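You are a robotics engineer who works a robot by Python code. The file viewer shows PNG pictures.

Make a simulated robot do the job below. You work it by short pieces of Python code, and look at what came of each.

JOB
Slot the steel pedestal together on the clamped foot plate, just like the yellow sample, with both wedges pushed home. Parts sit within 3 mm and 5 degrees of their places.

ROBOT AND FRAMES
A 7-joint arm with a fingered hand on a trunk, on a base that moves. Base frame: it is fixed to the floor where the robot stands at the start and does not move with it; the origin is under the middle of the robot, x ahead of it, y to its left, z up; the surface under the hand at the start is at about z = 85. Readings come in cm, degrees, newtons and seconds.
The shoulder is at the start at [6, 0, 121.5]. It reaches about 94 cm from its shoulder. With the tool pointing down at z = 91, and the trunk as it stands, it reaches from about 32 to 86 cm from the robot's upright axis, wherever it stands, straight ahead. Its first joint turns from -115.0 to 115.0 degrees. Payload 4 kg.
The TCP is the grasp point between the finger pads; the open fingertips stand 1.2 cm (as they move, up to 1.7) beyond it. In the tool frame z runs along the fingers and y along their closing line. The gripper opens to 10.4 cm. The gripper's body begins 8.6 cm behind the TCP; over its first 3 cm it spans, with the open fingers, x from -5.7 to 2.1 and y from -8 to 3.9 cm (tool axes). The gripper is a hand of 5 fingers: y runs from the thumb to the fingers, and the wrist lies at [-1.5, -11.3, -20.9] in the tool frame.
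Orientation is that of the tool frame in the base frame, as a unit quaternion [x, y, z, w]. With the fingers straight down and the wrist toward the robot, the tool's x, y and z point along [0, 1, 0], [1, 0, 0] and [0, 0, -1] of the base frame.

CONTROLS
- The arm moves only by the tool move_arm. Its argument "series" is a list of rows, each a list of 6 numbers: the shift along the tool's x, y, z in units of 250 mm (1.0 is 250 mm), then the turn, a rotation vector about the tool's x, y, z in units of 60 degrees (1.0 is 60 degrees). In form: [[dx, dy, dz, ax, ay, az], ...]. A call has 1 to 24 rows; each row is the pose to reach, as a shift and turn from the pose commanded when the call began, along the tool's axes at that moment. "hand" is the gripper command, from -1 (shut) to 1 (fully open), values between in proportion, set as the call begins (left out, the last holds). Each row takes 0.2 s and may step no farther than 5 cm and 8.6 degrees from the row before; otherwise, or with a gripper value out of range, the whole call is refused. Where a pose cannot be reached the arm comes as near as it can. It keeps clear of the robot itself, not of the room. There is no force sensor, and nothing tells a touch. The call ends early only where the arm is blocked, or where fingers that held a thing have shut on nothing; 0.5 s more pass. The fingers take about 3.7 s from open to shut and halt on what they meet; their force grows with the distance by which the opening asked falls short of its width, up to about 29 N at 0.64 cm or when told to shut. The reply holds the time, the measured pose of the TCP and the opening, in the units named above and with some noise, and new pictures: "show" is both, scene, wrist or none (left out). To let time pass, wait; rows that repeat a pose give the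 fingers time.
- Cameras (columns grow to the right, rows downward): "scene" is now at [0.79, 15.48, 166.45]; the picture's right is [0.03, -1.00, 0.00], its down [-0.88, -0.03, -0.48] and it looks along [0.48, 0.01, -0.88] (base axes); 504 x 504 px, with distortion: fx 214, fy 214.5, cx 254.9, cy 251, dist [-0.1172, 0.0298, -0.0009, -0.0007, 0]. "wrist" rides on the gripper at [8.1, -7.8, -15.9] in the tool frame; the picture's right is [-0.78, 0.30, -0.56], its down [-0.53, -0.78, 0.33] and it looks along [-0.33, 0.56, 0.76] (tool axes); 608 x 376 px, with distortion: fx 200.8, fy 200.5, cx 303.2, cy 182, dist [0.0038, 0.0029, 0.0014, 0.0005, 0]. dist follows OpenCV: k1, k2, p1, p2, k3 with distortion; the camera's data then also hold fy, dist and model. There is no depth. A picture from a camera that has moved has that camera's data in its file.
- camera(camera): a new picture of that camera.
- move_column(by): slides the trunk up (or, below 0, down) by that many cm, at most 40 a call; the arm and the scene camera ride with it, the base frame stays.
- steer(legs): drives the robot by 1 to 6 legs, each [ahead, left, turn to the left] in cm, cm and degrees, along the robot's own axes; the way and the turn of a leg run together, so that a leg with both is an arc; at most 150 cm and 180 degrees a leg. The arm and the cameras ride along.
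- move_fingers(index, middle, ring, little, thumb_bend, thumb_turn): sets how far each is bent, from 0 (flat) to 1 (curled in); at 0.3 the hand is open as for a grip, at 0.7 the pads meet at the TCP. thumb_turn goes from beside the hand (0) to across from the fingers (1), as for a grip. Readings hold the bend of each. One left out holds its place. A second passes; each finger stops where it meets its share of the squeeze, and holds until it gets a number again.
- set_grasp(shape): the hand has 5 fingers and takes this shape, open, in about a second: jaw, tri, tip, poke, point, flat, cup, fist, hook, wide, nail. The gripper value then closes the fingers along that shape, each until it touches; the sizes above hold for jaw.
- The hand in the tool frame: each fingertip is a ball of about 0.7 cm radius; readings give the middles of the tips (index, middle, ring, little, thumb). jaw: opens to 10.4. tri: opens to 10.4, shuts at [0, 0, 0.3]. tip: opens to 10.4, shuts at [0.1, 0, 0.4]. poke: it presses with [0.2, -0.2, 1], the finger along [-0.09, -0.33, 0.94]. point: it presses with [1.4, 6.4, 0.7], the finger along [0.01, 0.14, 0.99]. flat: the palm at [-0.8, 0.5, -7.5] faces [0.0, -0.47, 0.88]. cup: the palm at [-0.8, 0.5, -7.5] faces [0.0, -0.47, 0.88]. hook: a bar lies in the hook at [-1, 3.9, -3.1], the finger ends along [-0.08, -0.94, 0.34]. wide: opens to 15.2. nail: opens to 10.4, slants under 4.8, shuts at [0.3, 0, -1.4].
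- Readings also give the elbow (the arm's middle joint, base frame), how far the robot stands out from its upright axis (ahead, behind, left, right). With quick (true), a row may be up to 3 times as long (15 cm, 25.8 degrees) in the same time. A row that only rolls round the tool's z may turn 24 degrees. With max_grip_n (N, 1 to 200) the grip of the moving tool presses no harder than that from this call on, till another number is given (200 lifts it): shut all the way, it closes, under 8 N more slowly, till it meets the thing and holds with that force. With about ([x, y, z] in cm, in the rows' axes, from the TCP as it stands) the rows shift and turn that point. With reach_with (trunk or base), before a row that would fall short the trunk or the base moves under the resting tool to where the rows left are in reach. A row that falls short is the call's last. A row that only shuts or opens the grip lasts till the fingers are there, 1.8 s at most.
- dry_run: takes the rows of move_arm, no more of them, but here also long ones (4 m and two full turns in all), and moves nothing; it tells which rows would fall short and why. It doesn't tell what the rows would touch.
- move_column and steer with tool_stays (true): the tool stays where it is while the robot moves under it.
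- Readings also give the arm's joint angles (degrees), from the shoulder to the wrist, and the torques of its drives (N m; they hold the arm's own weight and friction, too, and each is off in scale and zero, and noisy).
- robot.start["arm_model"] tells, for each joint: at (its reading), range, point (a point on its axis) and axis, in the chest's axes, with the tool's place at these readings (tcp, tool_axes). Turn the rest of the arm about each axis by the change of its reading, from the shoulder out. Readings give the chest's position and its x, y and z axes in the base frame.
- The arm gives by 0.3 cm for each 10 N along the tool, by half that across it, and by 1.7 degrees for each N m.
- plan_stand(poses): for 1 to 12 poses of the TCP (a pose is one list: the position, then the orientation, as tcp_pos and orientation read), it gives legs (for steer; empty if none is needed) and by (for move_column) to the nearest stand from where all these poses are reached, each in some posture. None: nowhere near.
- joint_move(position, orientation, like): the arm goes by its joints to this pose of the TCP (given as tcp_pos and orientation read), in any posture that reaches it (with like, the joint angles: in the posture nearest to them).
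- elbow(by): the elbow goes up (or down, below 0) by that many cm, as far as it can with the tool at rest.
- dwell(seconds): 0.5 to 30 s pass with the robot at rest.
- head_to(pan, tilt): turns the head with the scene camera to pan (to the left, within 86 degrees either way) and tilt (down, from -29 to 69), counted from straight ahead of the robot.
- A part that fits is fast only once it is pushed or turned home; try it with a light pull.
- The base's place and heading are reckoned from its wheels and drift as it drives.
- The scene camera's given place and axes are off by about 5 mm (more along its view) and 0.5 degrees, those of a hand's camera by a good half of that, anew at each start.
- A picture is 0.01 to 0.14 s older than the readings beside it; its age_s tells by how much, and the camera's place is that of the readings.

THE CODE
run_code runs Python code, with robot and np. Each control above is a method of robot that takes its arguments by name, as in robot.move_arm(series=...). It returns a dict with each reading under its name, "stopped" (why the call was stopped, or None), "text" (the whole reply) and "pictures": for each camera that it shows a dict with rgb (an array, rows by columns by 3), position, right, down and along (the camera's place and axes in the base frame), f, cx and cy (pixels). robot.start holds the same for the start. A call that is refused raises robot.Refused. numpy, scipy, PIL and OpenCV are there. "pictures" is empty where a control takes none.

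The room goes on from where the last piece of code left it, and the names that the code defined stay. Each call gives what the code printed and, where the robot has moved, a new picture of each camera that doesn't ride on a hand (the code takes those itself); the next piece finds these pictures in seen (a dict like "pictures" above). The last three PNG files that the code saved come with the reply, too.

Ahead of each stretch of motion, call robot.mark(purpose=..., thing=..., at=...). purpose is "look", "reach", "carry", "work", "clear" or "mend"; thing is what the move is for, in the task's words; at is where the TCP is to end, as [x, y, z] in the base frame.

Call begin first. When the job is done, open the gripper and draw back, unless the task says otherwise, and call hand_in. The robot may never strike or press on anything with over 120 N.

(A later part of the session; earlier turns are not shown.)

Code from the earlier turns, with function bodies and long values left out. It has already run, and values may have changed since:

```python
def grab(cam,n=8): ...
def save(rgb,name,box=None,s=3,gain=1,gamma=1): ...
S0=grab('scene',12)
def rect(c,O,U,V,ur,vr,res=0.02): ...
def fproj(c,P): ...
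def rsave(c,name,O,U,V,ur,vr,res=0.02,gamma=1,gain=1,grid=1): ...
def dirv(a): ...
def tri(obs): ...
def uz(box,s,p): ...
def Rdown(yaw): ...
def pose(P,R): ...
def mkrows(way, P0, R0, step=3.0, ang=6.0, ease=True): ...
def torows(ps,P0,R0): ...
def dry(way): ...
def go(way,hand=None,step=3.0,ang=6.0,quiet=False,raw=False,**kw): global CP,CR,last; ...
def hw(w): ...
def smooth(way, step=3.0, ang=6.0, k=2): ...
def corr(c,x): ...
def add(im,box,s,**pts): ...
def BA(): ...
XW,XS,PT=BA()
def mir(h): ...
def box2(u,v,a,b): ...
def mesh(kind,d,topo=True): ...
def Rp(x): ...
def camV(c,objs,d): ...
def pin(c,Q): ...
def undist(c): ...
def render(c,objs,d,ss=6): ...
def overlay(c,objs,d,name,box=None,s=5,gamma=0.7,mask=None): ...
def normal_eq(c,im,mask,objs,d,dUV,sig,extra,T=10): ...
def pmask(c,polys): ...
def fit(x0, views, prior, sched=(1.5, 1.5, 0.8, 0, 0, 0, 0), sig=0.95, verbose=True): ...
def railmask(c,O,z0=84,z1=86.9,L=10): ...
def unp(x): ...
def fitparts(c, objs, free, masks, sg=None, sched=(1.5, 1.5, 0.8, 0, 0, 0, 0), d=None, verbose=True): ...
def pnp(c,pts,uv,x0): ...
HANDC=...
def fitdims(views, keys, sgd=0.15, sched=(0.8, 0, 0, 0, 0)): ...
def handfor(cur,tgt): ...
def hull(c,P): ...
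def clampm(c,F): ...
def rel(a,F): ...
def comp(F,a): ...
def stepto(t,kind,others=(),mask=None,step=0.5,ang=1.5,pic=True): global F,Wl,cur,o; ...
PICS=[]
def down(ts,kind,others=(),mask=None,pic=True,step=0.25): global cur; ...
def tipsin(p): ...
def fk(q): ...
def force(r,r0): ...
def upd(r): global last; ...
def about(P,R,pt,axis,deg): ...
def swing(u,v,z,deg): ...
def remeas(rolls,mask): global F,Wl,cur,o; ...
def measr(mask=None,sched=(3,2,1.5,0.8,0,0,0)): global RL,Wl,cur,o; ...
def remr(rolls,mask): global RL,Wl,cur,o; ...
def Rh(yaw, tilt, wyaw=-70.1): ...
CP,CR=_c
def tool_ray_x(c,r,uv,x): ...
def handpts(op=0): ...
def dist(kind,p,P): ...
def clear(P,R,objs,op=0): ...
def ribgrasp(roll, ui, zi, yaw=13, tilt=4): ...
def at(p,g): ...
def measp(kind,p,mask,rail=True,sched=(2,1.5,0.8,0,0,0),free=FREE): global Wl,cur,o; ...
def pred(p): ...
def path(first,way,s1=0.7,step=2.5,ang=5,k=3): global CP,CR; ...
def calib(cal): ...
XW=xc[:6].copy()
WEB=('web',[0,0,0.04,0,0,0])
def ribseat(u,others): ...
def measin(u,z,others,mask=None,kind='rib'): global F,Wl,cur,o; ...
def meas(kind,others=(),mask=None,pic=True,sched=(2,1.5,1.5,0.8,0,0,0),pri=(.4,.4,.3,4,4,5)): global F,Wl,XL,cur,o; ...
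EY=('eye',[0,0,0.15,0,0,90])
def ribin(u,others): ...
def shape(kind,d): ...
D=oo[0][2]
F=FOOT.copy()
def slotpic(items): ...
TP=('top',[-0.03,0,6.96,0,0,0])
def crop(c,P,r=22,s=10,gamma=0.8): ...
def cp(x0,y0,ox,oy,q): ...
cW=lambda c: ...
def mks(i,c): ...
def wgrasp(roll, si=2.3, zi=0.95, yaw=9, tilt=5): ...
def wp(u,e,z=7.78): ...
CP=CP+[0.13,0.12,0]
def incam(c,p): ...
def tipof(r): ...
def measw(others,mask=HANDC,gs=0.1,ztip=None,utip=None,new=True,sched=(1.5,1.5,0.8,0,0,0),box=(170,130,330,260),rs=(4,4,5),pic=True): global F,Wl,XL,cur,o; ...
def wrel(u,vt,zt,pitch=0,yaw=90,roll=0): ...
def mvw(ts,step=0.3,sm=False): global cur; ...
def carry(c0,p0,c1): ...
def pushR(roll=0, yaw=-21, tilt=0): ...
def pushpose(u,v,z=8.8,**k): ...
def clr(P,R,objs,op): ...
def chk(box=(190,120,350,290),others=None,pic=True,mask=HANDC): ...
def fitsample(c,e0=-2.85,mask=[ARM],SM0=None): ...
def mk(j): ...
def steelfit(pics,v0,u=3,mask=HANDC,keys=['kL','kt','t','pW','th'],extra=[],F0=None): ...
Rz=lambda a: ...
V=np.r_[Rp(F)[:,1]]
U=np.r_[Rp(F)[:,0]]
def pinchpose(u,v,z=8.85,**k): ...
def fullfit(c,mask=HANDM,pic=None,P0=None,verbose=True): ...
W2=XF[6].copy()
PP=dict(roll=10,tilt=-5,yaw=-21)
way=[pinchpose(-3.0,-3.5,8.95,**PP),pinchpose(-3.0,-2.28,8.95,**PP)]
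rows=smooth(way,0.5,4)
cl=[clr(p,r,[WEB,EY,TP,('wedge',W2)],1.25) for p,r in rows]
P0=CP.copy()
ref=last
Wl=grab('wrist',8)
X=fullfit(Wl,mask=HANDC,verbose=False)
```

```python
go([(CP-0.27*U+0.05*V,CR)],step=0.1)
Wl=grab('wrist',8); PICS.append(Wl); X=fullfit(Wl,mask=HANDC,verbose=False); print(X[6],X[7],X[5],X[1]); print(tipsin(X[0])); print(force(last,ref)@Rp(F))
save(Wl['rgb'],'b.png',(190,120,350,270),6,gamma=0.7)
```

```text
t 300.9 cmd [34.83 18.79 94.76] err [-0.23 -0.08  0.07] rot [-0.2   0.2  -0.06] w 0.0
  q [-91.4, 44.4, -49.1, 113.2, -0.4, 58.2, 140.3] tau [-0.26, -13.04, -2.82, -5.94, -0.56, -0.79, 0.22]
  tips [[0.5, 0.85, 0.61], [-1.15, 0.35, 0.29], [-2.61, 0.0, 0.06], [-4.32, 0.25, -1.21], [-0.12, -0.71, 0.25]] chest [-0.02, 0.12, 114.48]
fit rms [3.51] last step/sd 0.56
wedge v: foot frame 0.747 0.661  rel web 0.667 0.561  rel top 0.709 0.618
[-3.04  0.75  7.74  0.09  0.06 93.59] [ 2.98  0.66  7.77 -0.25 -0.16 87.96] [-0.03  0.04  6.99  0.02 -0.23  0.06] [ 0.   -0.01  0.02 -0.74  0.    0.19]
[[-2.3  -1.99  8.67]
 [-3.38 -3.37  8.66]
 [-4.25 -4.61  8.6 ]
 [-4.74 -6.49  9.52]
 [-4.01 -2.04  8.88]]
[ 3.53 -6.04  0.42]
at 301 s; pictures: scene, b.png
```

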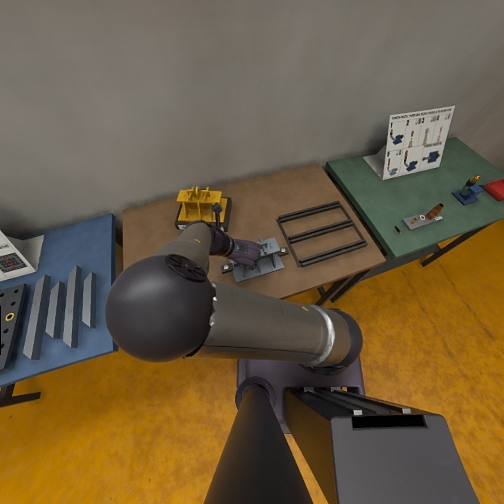

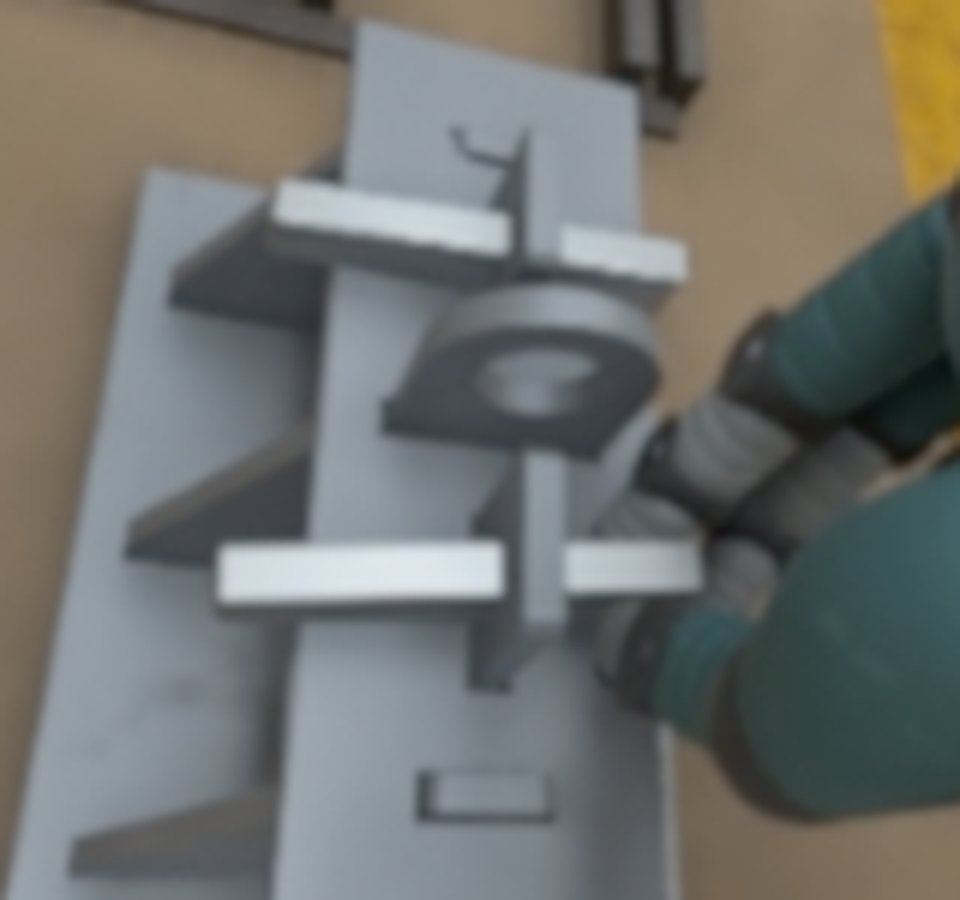

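```python
go([(CP-0.3*U-0.12*V,CR)],step=0.1)
Wl=grab('wrist',8); PICS.append(Wl); X=fullfit(Wl,mask=HANDC,verbose=False); print(X[6],X[7],X[5],X[1]); print(tipsin(X[0])); print(force(last,ref)@Rp(F))
save(Wl['rgb'],'b.png',(190,120,350,270),6,gamma=0.7)
```

```text
t 301.8 cmd [34.61 19.03 94.76] err [-0.02 -0.21  0.04] rot [-0.2   0.2  -0.06] w 0.0
  q [-91.6, 44.4, -49.0, 113.2, -0.4, 58.3, 140.5] tau [-1.2, -13.37, -2.19, -5.78, -0.27, -0.43, 0.17]
  tips [[0.5, 0.85, 0.61], [-1.15, 0.35, 0.29], [-2.61, 0.0, 0.06], [-4.32, 0.25, -1.21], [-0.09, -0.78, 0.22]] chest [0.0, 0.12, 114.48]
fit rms [3.8] last step/sd 0.23
wedge v: foot frame 0.793 0.669  rel web 0.674 0.532  rel top 0.832 0.662
[-3.01  0.79  7.75  0.06  0.04 90.89] [ 2.97  0.67  7.78 -0.2  -0.14 88.02] [-0.04 -0.01  7.    0.15 -0.27  0.44] [ 0.    0.03  0.03 -0.73  0.02  0.18]
[[-2.48 -1.95  8.77]
 [-3.56 -3.33  8.77]
 [-4.43 -4.57  8.71]
 [-4.92 -6.45  9.64]
 [-4.24 -1.96  9.03]]
[ 5.41 -3.8  -0.97]
at 302 s; pictures: scene, b.png
```

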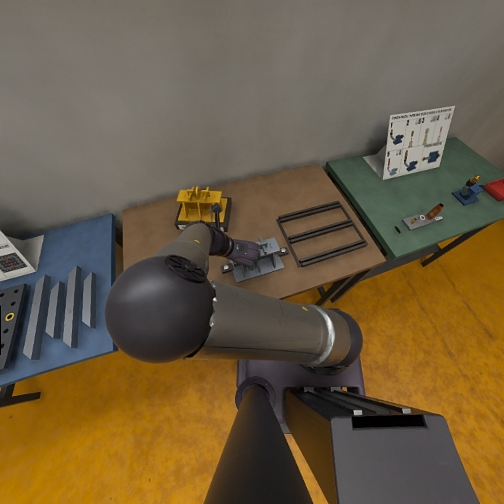

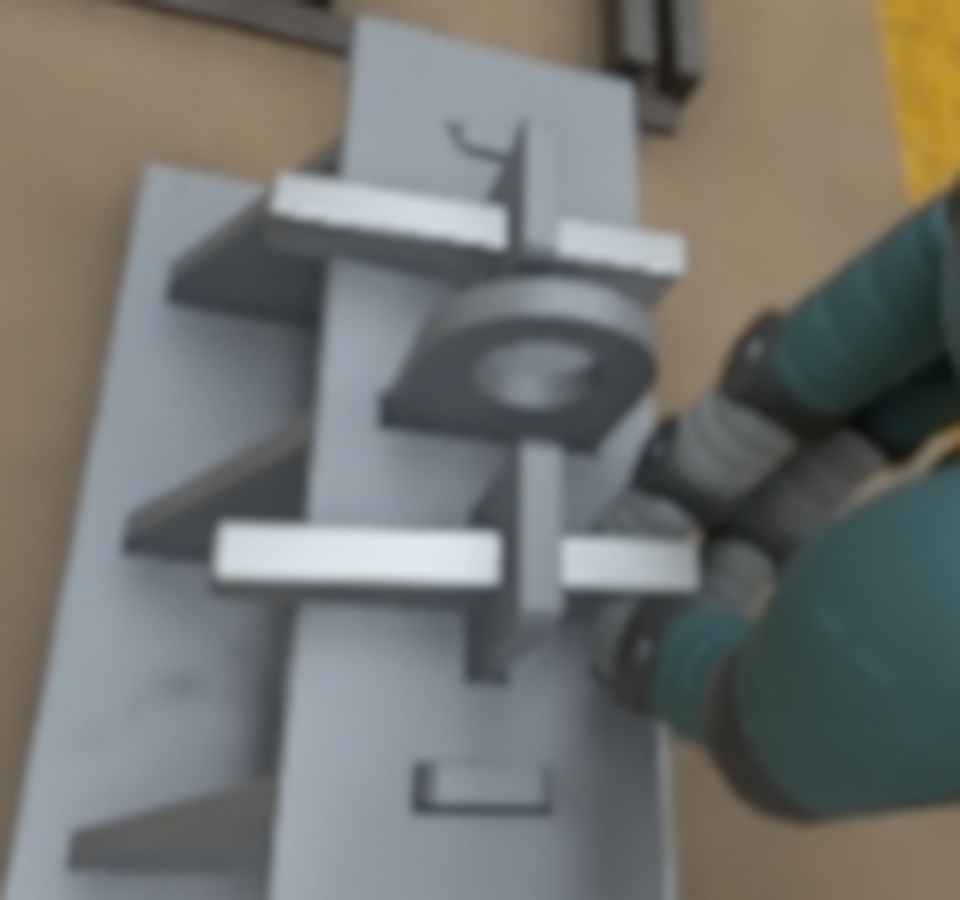

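```python
def st(mask=HANDC,name='b.png'):
    global Wl,X
    Wl=grab('wrist',10); PICS.append(Wl); X=fullfit(Wl,mask=mask,verbose=False); print('L',X[6],'R',X[7],'top',X[5],'web',X[1]); print('F',force(last,ref)@Rp(F),'incam',incam(corr(Wl,XW),comp(X[0],X[6])))
    save(Wl['rgb'],name,(190,120,350,270),6,gamma=0.7)
print('incam',incam(corr(Wl,XW),comp(X[0],X[6])))
robot.mark(purpose='work',thing='light pull on the second wedge',at=[float(x) for x in CP-0.8*V+0.2*U])
go([(CP+0.2*U-0.55*V,CR)],step=0.14); st()
```

```text
incam [-1.4   3.18 19.  ]
t 303.4 cmd [34.16 18.65 94.76] err [ 0.02  0.15 -0.03] rot [ 0.02 -0.03  0.08] w 0.0
  q [-92.3, 43.9, -49.2, 114.0, -0.4, 57.8, 140.9] tau [-0.29, -12.92, -2.49, -2.26, -0.41, 0.81, -0.03]
  tips [[0.67, 0.84, 0.48], [-1.03, 0.01, 0.19], [-2.61, 0.0, 0.06], [-4.32, 0.25, -1.21], [0.06, -0.79, 0.28]] chest [0.05, 0.36, 114.62]
fit rms [3.59] last step/sd 0.15
wedge v: foot frame 0.630 0.561  rel web 0.650 0.568  rel top 0.663 0.585
L [-2.98  0.63  7.75  0.01  0.01 87.51] R [ 2.97  0.56  7.77 -0.18 -0.18 88.04] top [-0.05 -0.03  6.99  0.1  -0.28  0.1 ] web [-0.   -0.07  0.03 -0.41 -0.06  0.13]
F [ 1.52  0.76 -0.13] incam [-1.55  3.14 18.94]
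at 303 s; pictures: scene, b.png
```

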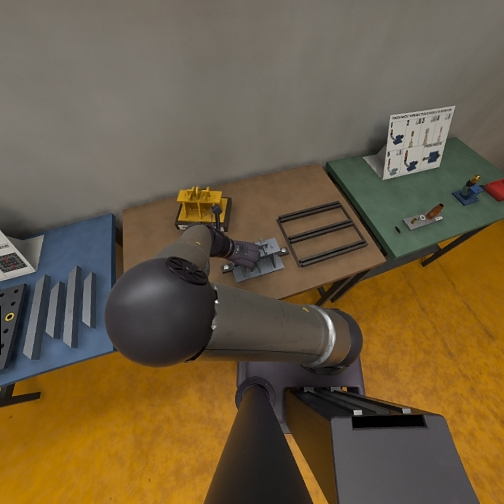

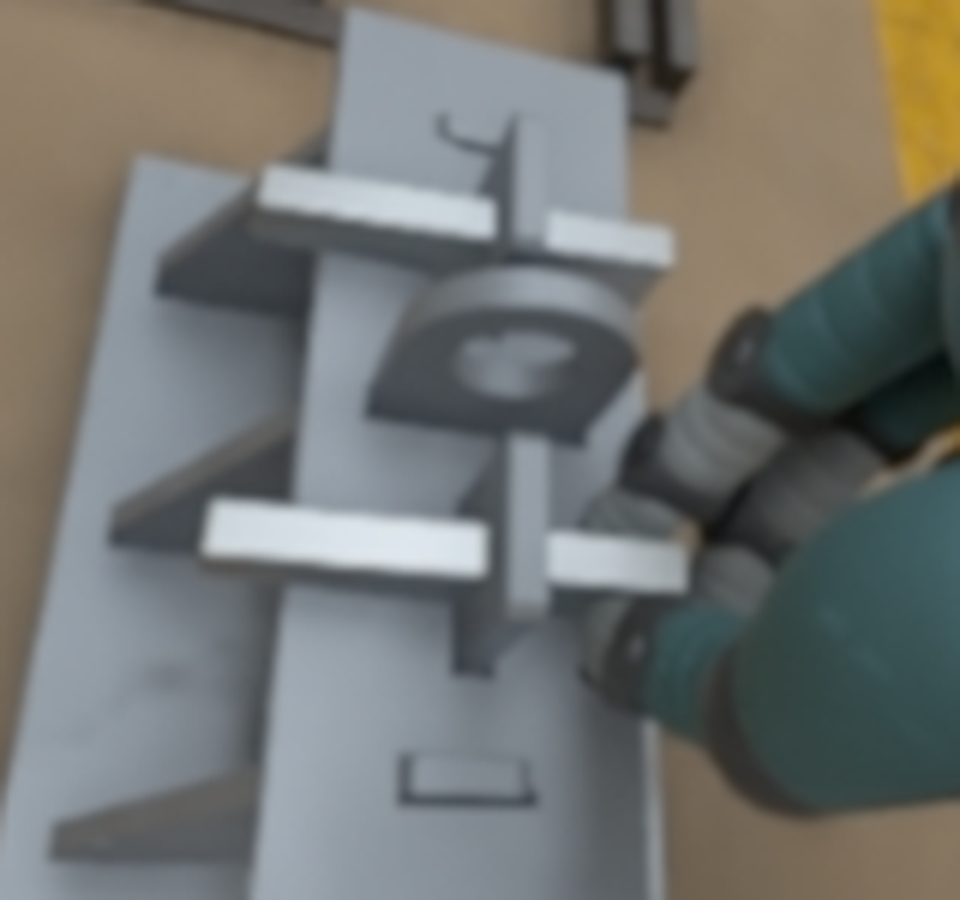

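```python
go([(CP+0.09*U-0.13*V,CR)],step=0.08); st()
```

```text
t 304.2 cmd [34.07 18.52 94.76] err [-0.04 -0.09  0.01] rot [ 0.02 -0.03  0.08] w 0.0
  q [-92.5, 43.8, -49.3, 114.5, -0.4, 57.6, 141.0] tau [-0.07, -12.61, -2.76, -2.24, -0.61, 0.67, 0.11]
  tips [[0.71, 0.8, 0.5], [-1.11, 0.08, 0.19], [-2.61, 0.0, 0.06], [-4.32, 0.25, -1.21], [-0.1, -0.78, 0.28]] chest [0.03, 0.36, 114.62]
fit rms [3.44] last step/sd 0.18
wedge v: foot frame 0.321 0.573  rel web 0.336 0.583  rel top 0.354 0.590
L [-3.    0.32  7.77  0.08  0.02 88.54] R [ 2.97  0.57  7.79 -0.18 -0.17 88.13] top [-0.04 -0.03  7.02 -0.1  -0.22  0.15] web [ 0.03 -0.08  0.05 -0.53  0.03  0.05]
F [ 0.54 -0.26  0.15] incam [-1.44  3.22 18.95]
at 304 s; pictures: scene, b.png
```

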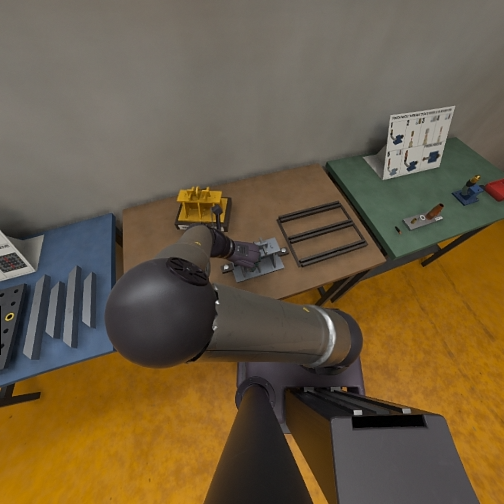

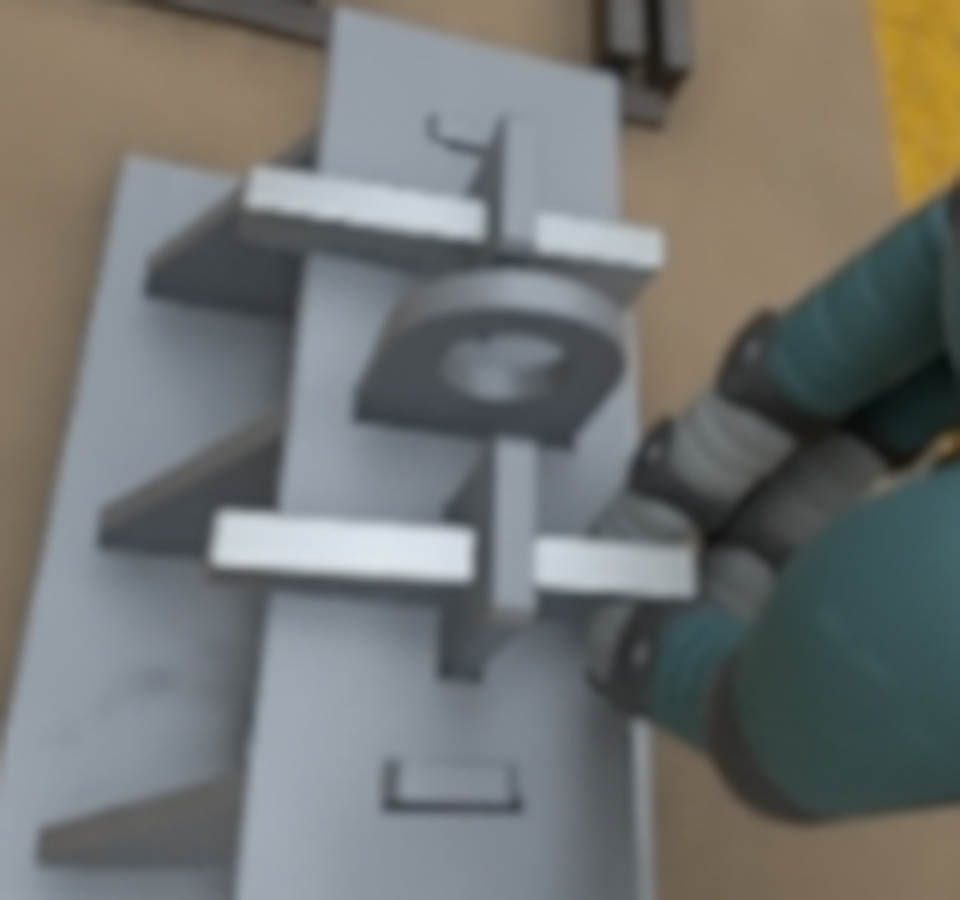

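```python
robot.mark(purpose='work',thing='push the second wedge home',at=[float(x) for x in CP+0.45*V+0.08*U]); ref=last
go([(CP+0.08*U+0.3*V,CR)],step=0.11); st()
```

```text
t 305.0 cmd [34.38 18.55 94.76] err [-0.16  0.07  0.08] rot [0.02 0.09 0.08] w 0.0
  q [-92.1, 43.9, -49.3, 114.2, -0.4, 57.6, 140.7] tau [0.35, -12.08, -2.79, -3.53, -0.62, 0.3, 0.0]
  tips [[0.71, 0.8, 0.5], [-1.01, 0.25, 0.34], [-2.61, 0.0, 0.06], [-4.32, 0.25, -1.21], [-0.1, -0.89, 0.34]] chest [0.02, 0.35, 114.62]
fit rms [3.59] last step/sd 0.20
wedge v: foot frame 0.565 0.568  rel web 0.586 0.573  rel top 0.596 0.584
L [-3.06  0.57  7.75  0.09  0.   91.2 ] R [ 2.96  0.57  7.78 -0.24 -0.16 88.06] top [-0.06 -0.02  7.    0.03 -0.29  0.13] web [-0.   -0.08  0.03 -0.46 -0.08  0.15]
F [ 0.43 -1.72  0.57] incam [-1.5   3.28 18.91]
at 305 s; pictures: scene, b.png
```

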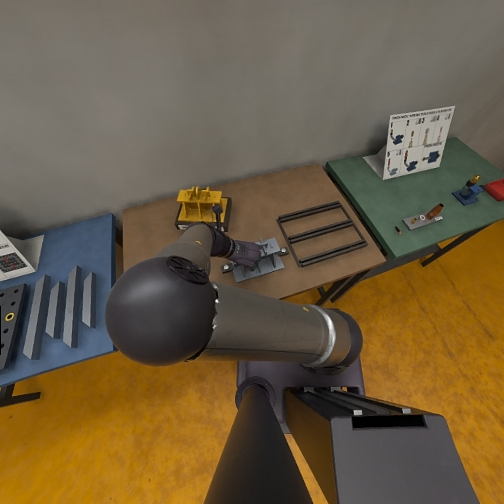

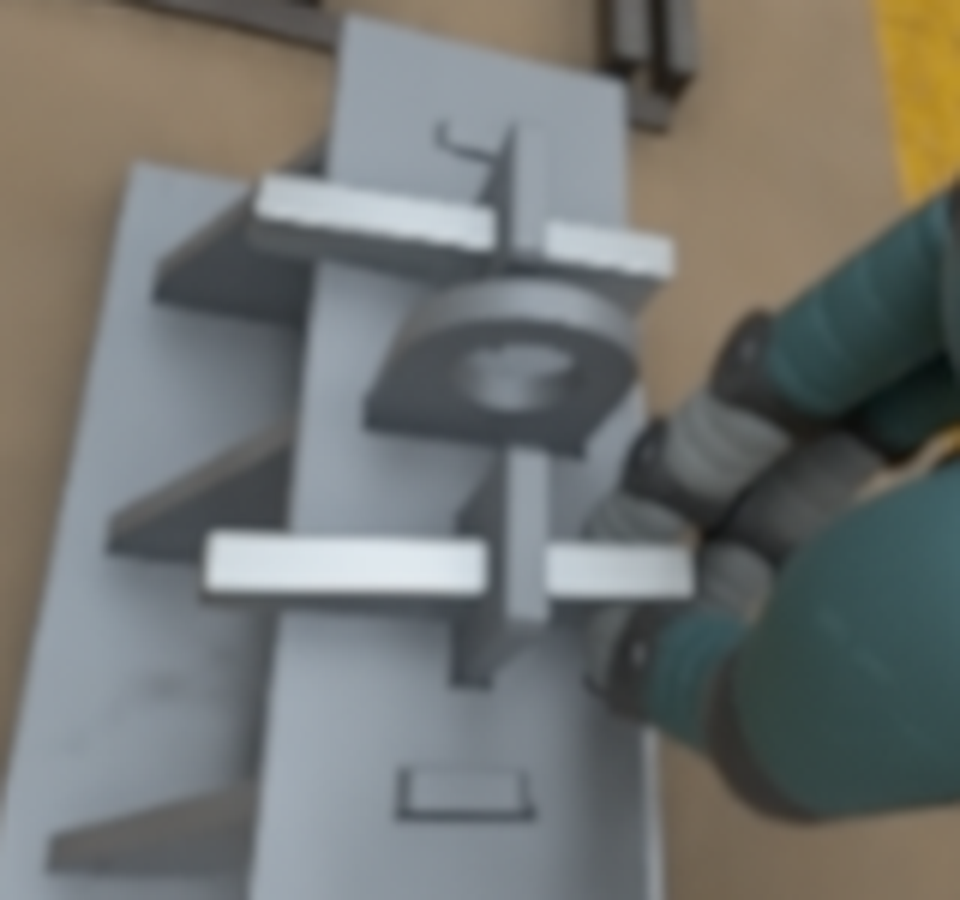

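```python
ref=last
go([(CP-0.03*U+0.14*V,CR)],step=0.08); st()
```

```text
t 305.6 cmd [34.5  18.63 94.76] err [-0.13 -0.08  0.06] rot [0.02 0.09 0.08] w 0.0
  q [-91.9, 44.0, -49.3, 114.0, -0.5, 57.6, 140.6] tau [0.72, -11.92, -3.1, -2.95, -0.72, 0.49, 0.11]
  tips [[0.71, 0.8, 0.5], [-1.07, 0.19, 0.23], [-2.61, 0.0, 0.06], [-4.32, 0.25, -1.21], [-0.15, -0.79, 0.32]] chest [0.02, 0.36, 114.62]
fit rms [3.61] last step/sd 0.32
wedge v: foot frame 0.660 0.631  rel web 0.610 0.556  rel top 0.732 0.651
L [-3.01  0.66  7.74  0.05  0.01 91.18] R [ 2.99  0.63  7.77 -0.24 -0.16 88.06] top [-0.02 -0.04  6.99  0.16 -0.29  0.51] web [ 0.   -0.02  0.02 -0.59  0.02  0.24]
F [-1.2   0.35  0.03] incam [-1.48  3.27 18.96]
at 306 s; pictures: scene, b.png
```

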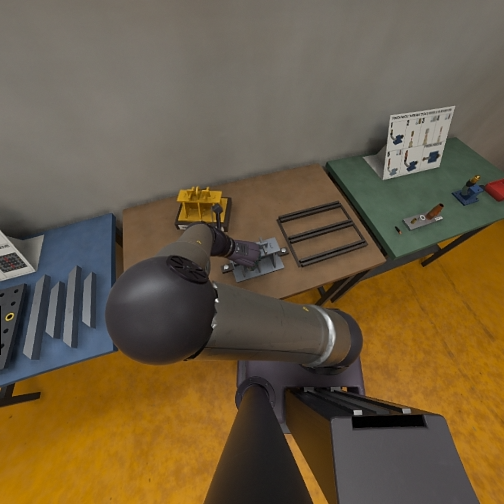

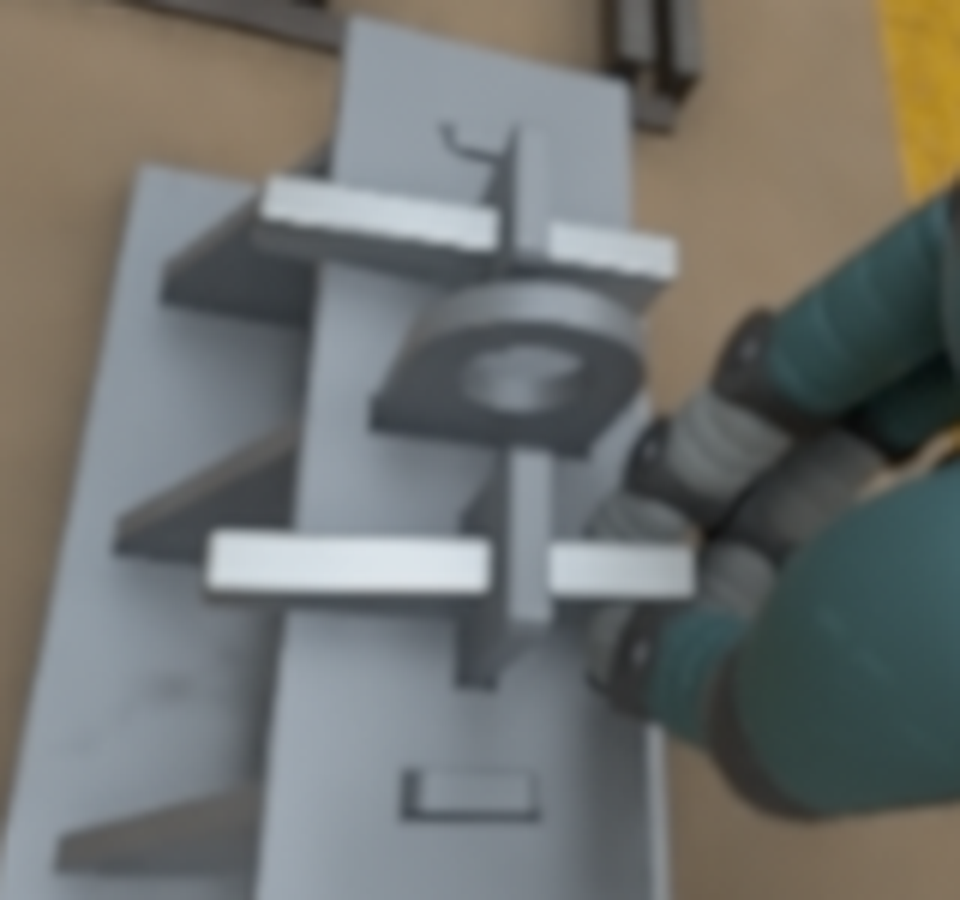

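```python
robot.mark(purpose='clear',thing='second wedge',at=[float(x) for x in CP-2.2*V+[0,0,0.6]])
P0=CP.copy()
go([(P0,CR)]*3+[(P0-0.3*V+0.1*U,CR),(P0-0.8*V+0.15*U+[0,0,.1],CR),(P0-1.5*V+0.15*U+[0,0,.3],CR),(P0-2.2*V+0.15*U+[0,0,.6],CR)],raw=True,hand=hw(1.5))
Wl=grab('wrist',16); PICS.append(Wl)
XF=fullfit(Wl,pic=(130,90,340,310)); save(Wl['rgb'],'b.png',(130,90,340,310),6,gamma=0.7)
```

```text
t 308.1 cmd [32.49 17.73 95.36] err [-0.21  0.03  0.01] rot [ 0.02 -0.03  0.08] w 1.56
  q [-95.6, 41.4, -50.6, 117.8, -1.2, 57.4, 142.3] tau [-0.27, -12.02, -2.89, -3.08, -0.76, 0.76, 0.11]
  tips [[0.58, 1.52, 0.38], [-1.09, 1.45, 0.32], [-2.69, 1.53, 0.03], [-4.24, 1.77, -1.21], [0.05, -1.59, 0.29]] chest [0.01, 0.35, 114.62]
fit rms [3.45] last step/sd 0.42
foot   [37.776, 16.288, 85.496, -0.177, -0.276, -70.114]
web    [0.003, -0.045, -0.008, -0.16, -0.007, 0.012]
eye    [-0.064, 0.034, 0.146, 0.158, -0.005, 90.37]
rib    [-6.017, 0.056, 0.113, 0.142, 0.022, 90.167]
rib    [5.947, 0.038, 0.017, 0.061, 0.068, 90.162]
top    [-0.044, -0.054, 6.961, -0.12, -0.265, 0.018]
wedge  [-3.017, 0.594, 7.71, 0.022, -0.024, 91.725]
wedge  [2.993, 0.561, 7.739, -0.259, -0.088, 88.083]
wedge v: foot frame 0.594 0.561  rel web 0.618 0.584  rel top 0.648 0.613
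at 308 s; pictures: scene, a.png, b.png
```

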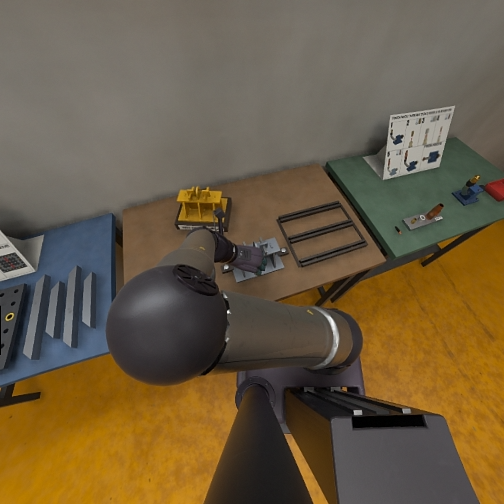

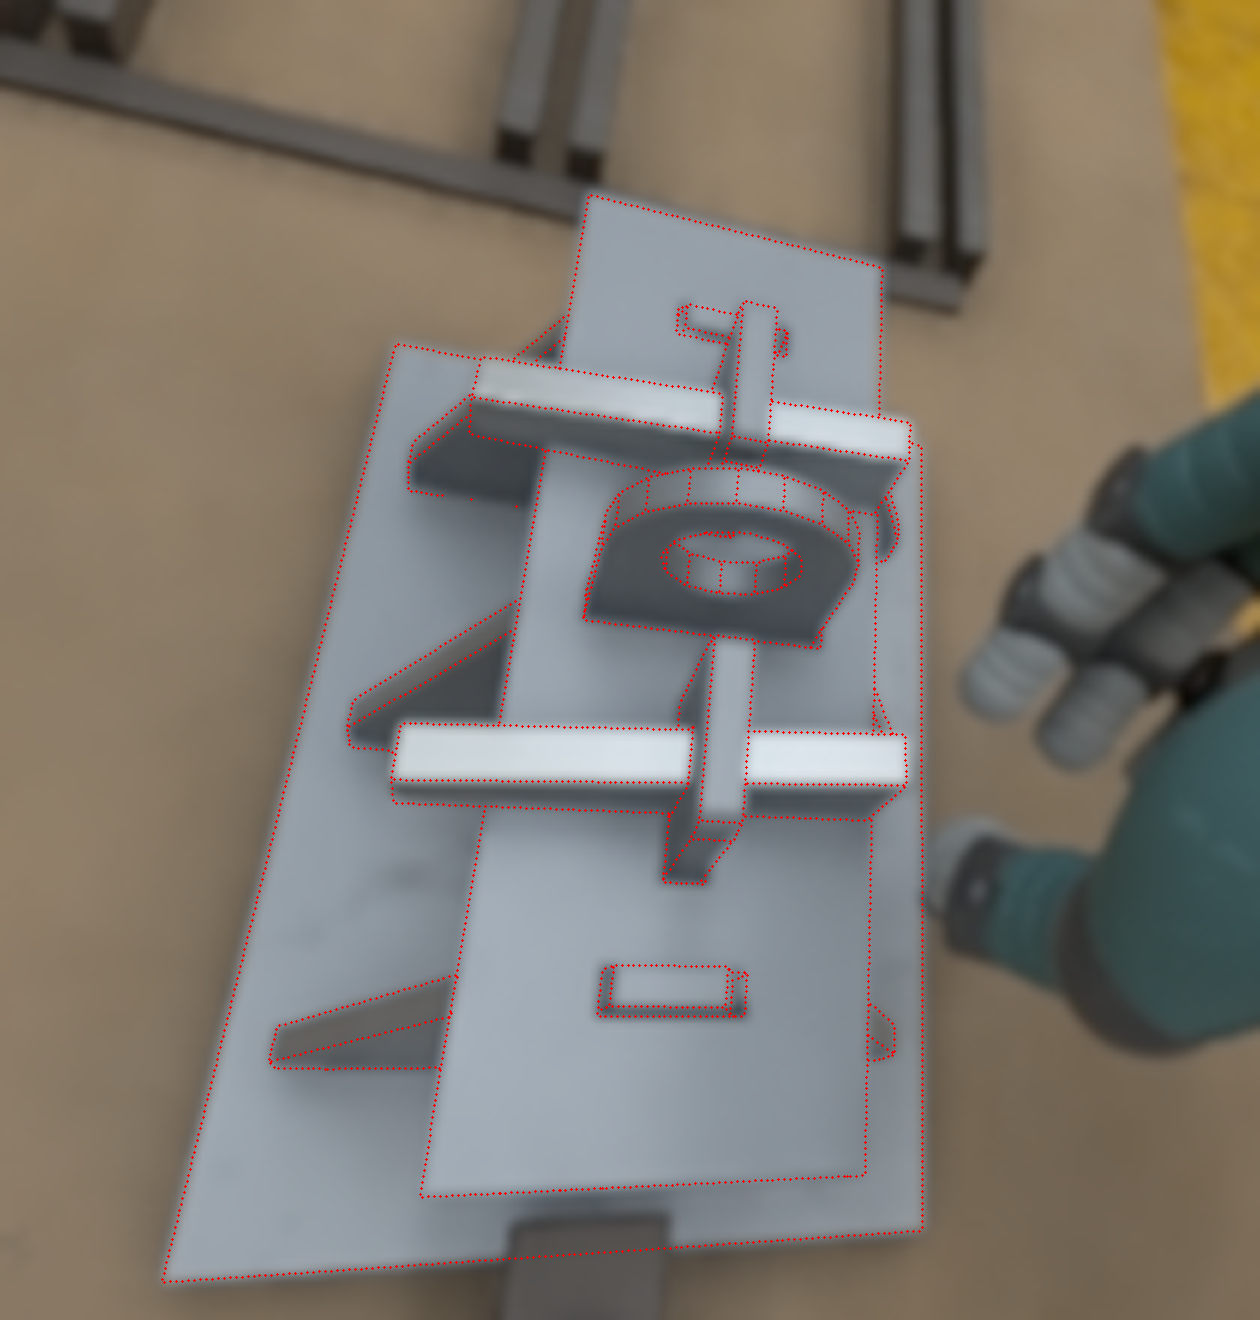

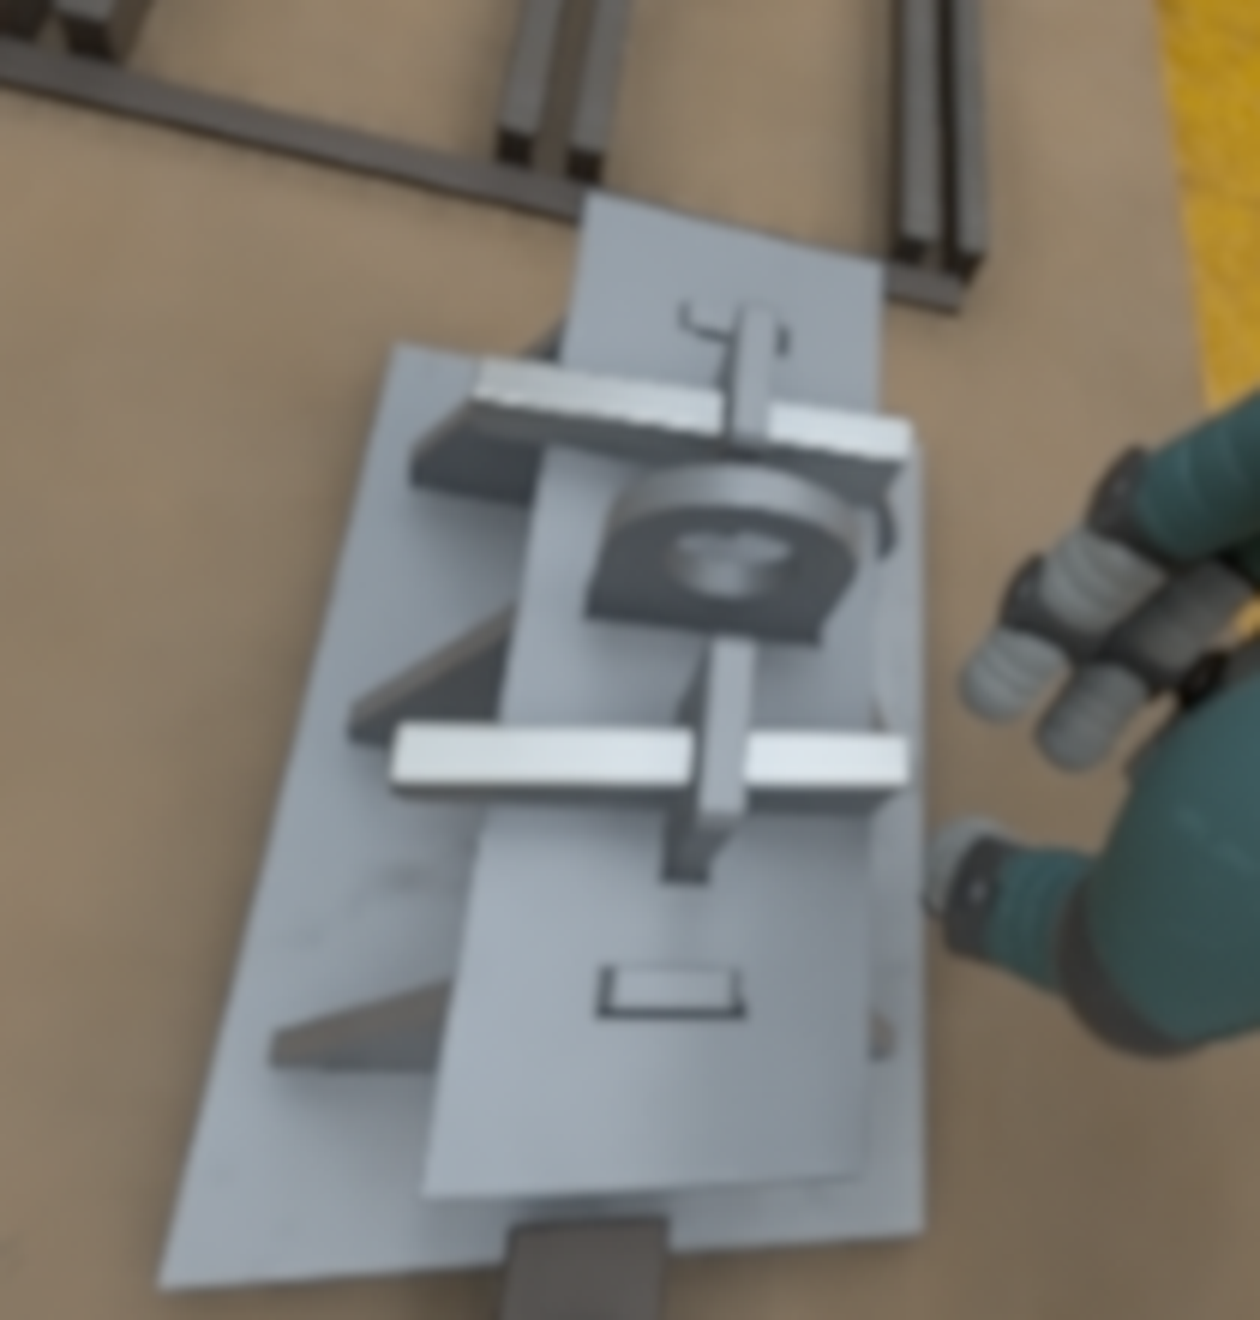

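```python
way=[(CP-0.6*V+[0,0,6],CR),(np.array([33,11,108.]),Rdown(-65)),(np.array([37,-4,112.]),Rdown(-15))]
d_=dry(way); print(d_)
if d_.startswith('every'):
    robot.mark(purpose='clear',thing='pedestal',at=[37.,-4.,112.])
    go(smooth(way,2.5,7),raw=True,hand=1,max_grip_n=200)
    s=grab('scene',10); save(s['rgb'],'a.png',(110,150,400,350),4.5,gamma=0.85)
    save(S0['rgb'],'c.png',(110,150,400,350),4.5,gamma=0.85)
    Wl=grab('wrist',10); save(Wl['rgb'],'b.png',None,2,gamma=0.75)
```

```text
would fall short: row 3 (row 3: joint 2 at its end (1 is at the shoulder); short by 5.8 cm and 18.0 degrees; another posture of the arm reaches the last pose; with reach_with the robot looks for a place from which the rows are in reach)
fingertips at the last pose, as now bent (base frame): [[38.5, -3.8, 111.7], [38.1, -5.4, 111.7], [37.7, -7.0, 112.1], [37.5, -8.5, 113.3], [35.4, -3.6, 111.8]]
at 308 s; pictures: scene
```

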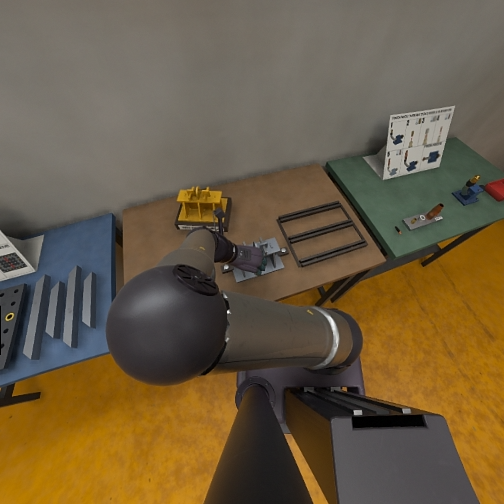

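```python
way=[(CP-0.6*V+[0,0,6],CR),(np.array([35,11,107.]),Rdown(-72)),(np.array([44,-3,109.]),Rdown(-35))]
d_=dry(way); print(d_)
if d_.startswith('every'):
    robot.mark(purpose='clear',thing='pedestal',at=[44.,-3.,109.])
    go(smooth(way,2.5,7),raw=True,hand=1,max_grip_n=200)
    s=grab('scene',10); save(s['rgb'],'a.png',(110,150,400,350),4.5,gamma=0.85)
    save(S0['rgb'],'c.png',(110,150,400,350),4.5,gamma=0.85)
    Wl=grab('wrist',10); save(Wl['rgb'],'b.png',None,2,gamma=0.75)
```

```text
every row is in reach
fingertips at the last pose, as now bent (base frame): [[45.5, -3.3, 108.7], [44.5, -4.7, 108.7], [43.6, -6.1, 109.1], [42.9, -7.4, 110.3], [42.6, -2.1, 108.8]]
t 312.2 cmd [ 44.  -3. 109.] err [-0.19 -0.02  0.23] rot [ 0.05 -0.1   0.03] w 9.84
  q [-68.6, -5.0, -61.6, 126.0, -49.9, 37.1, 76.9] tau [0.51, -1.99, 1.17, -7.03, -0.66, -0.12, 0.12]
  tips [[0.59, 5.67, 0.43], [-1.13, 5.9, 0.38], [-2.81, 5.94, -0.03], [-4.32, 5.61, -1.92], [0.0, -5.96, 0.26]] chest [0.11, -0.06, 114.53]
at 312 s; pictures: scene, a.png, c.png, b.png
```

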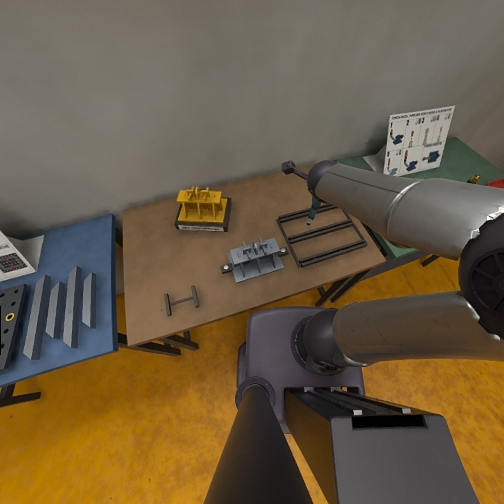

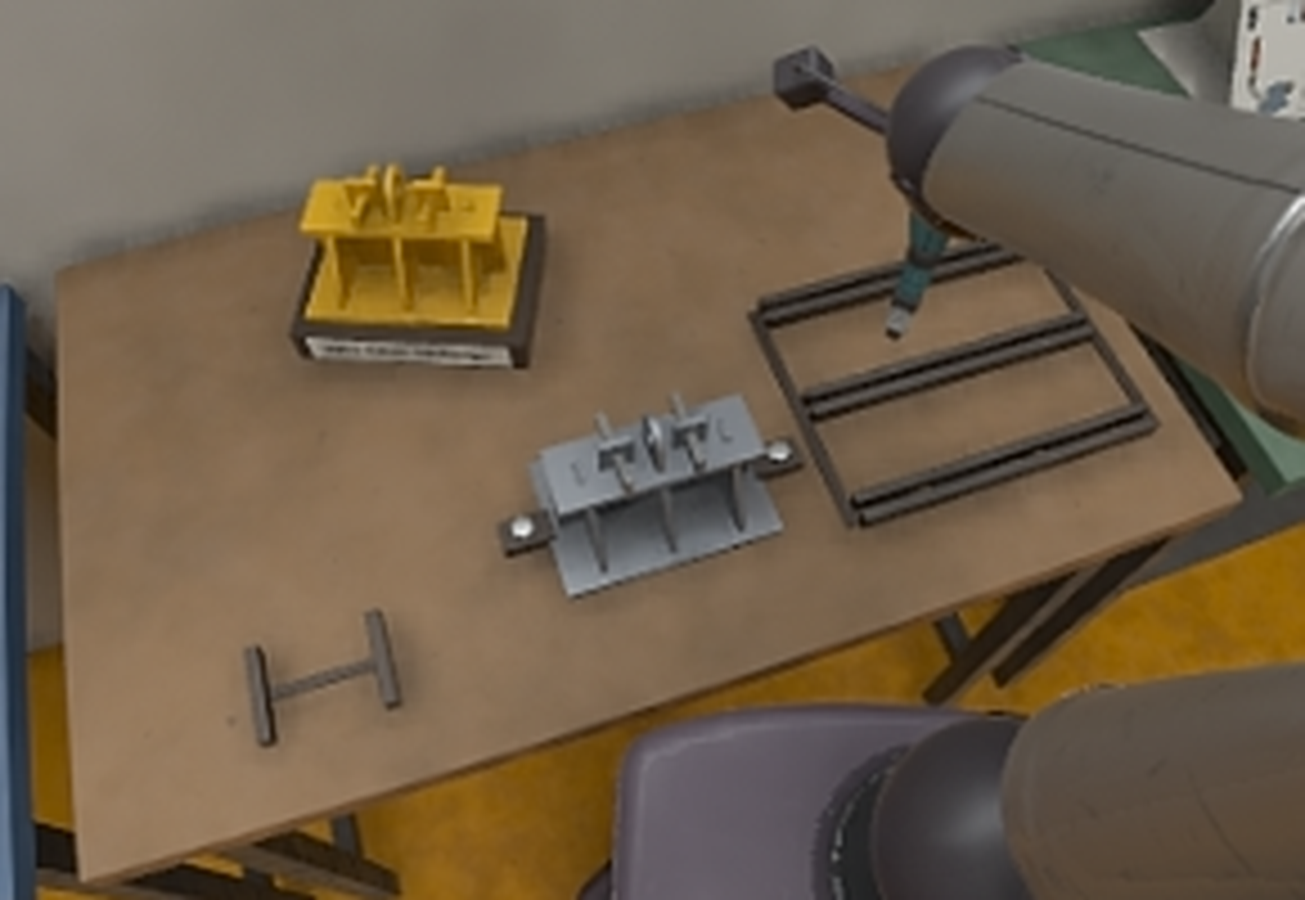

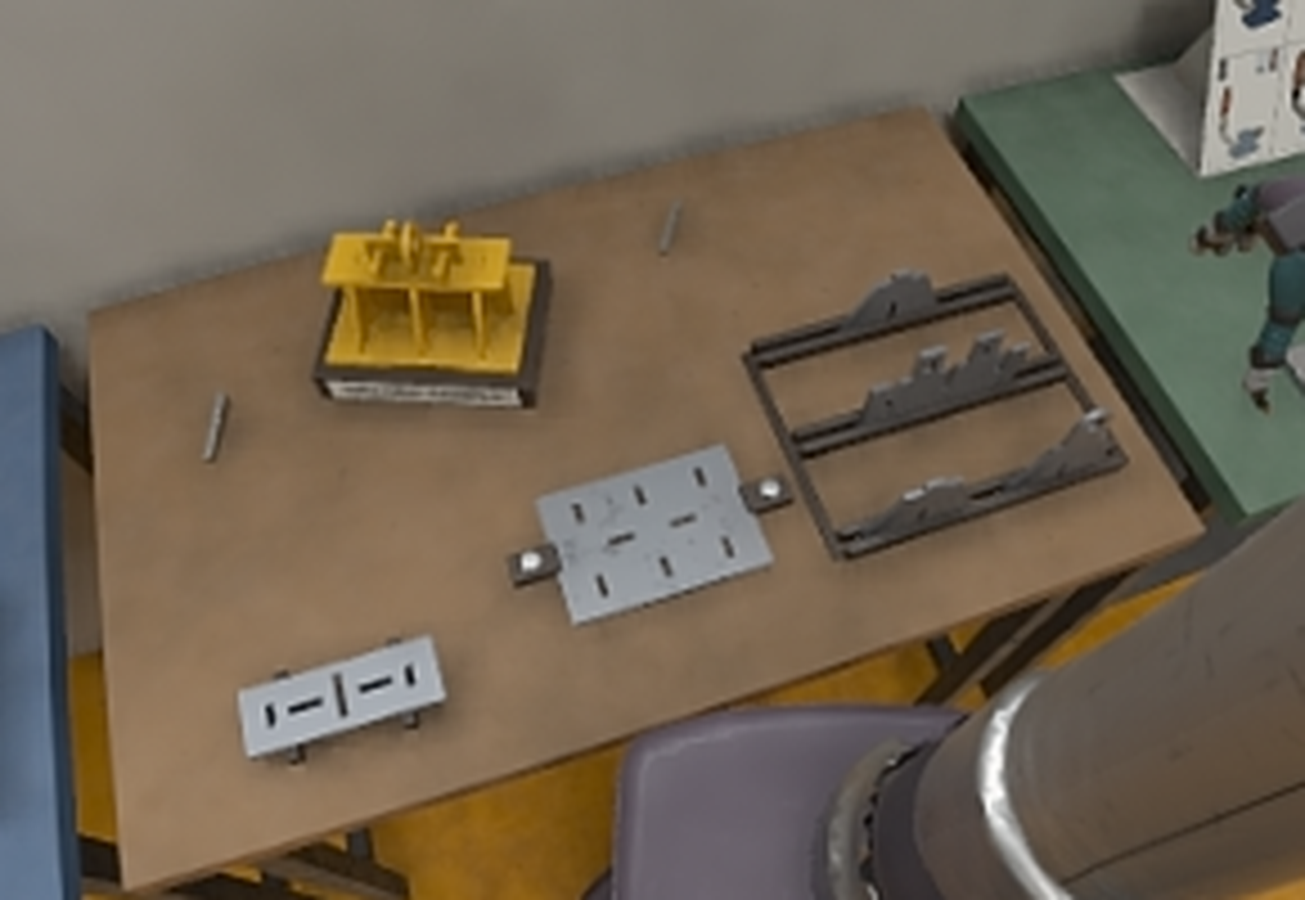

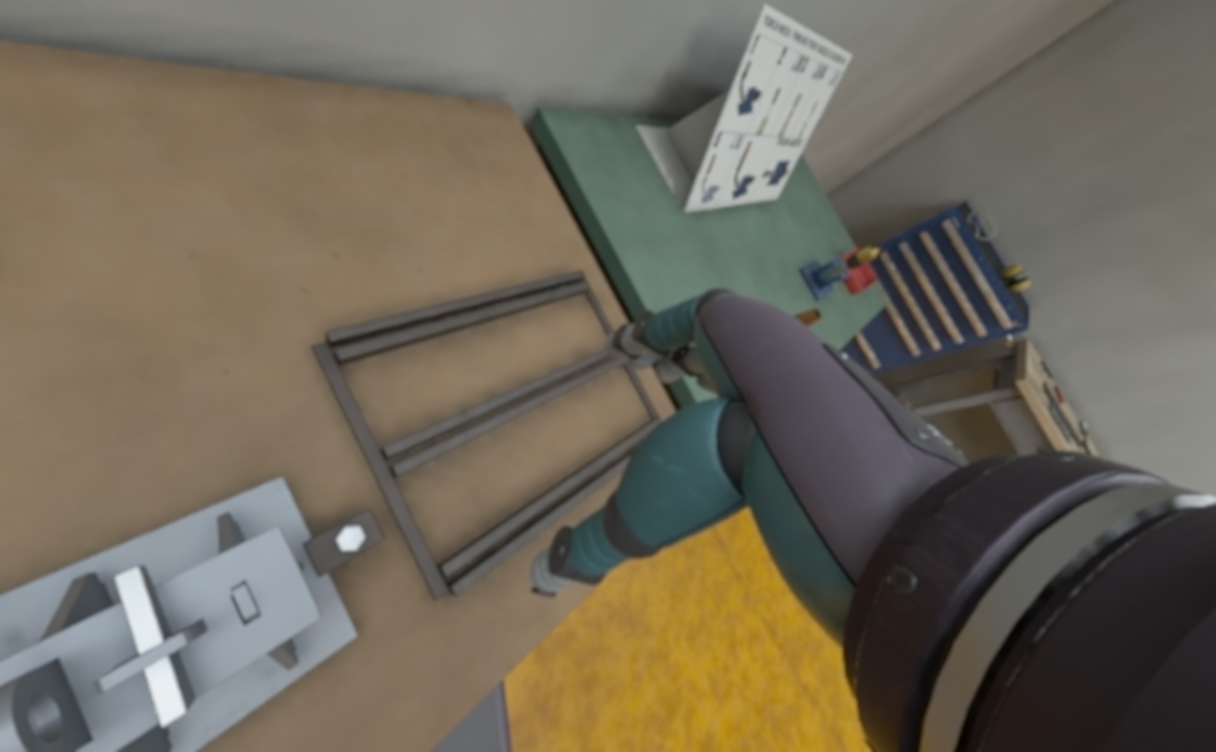

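```python
kinds=['web','eye','rib','rib','top','wedge','wedge']
for c,Xc,n,sc_ in [(s,XS,'a.png',12),(Wl,XW,'b.png',6)]:
    cc=corr(c,Xc); f=lambda x:(cc,[('foot',x)]+[(k,comp(x,p)) for k,p in zip(kinds,XF[1:])],D)
    x,sd=fit(XF[0],[(c,[],f)],lambda x:(x-XF[0])/np.r_[.6,.6,.4,.4,.4,1],sched=(3,2,1.5,0.8,0,0),sig=0.9); print(x)
    overlay(*f(x),n,s=sc_)
```

```text
fit rms [6.3] last step/sd 0.08
[ 37.61  16.55  85.79  -0.25  -0.16 -70.19]
fit rms [4.34] last step/sd 1.45
[ 38.01  16.27  85.49  -0.08  -0.79 -70.13]
at 312 s; pictures: a.png, b.png
```

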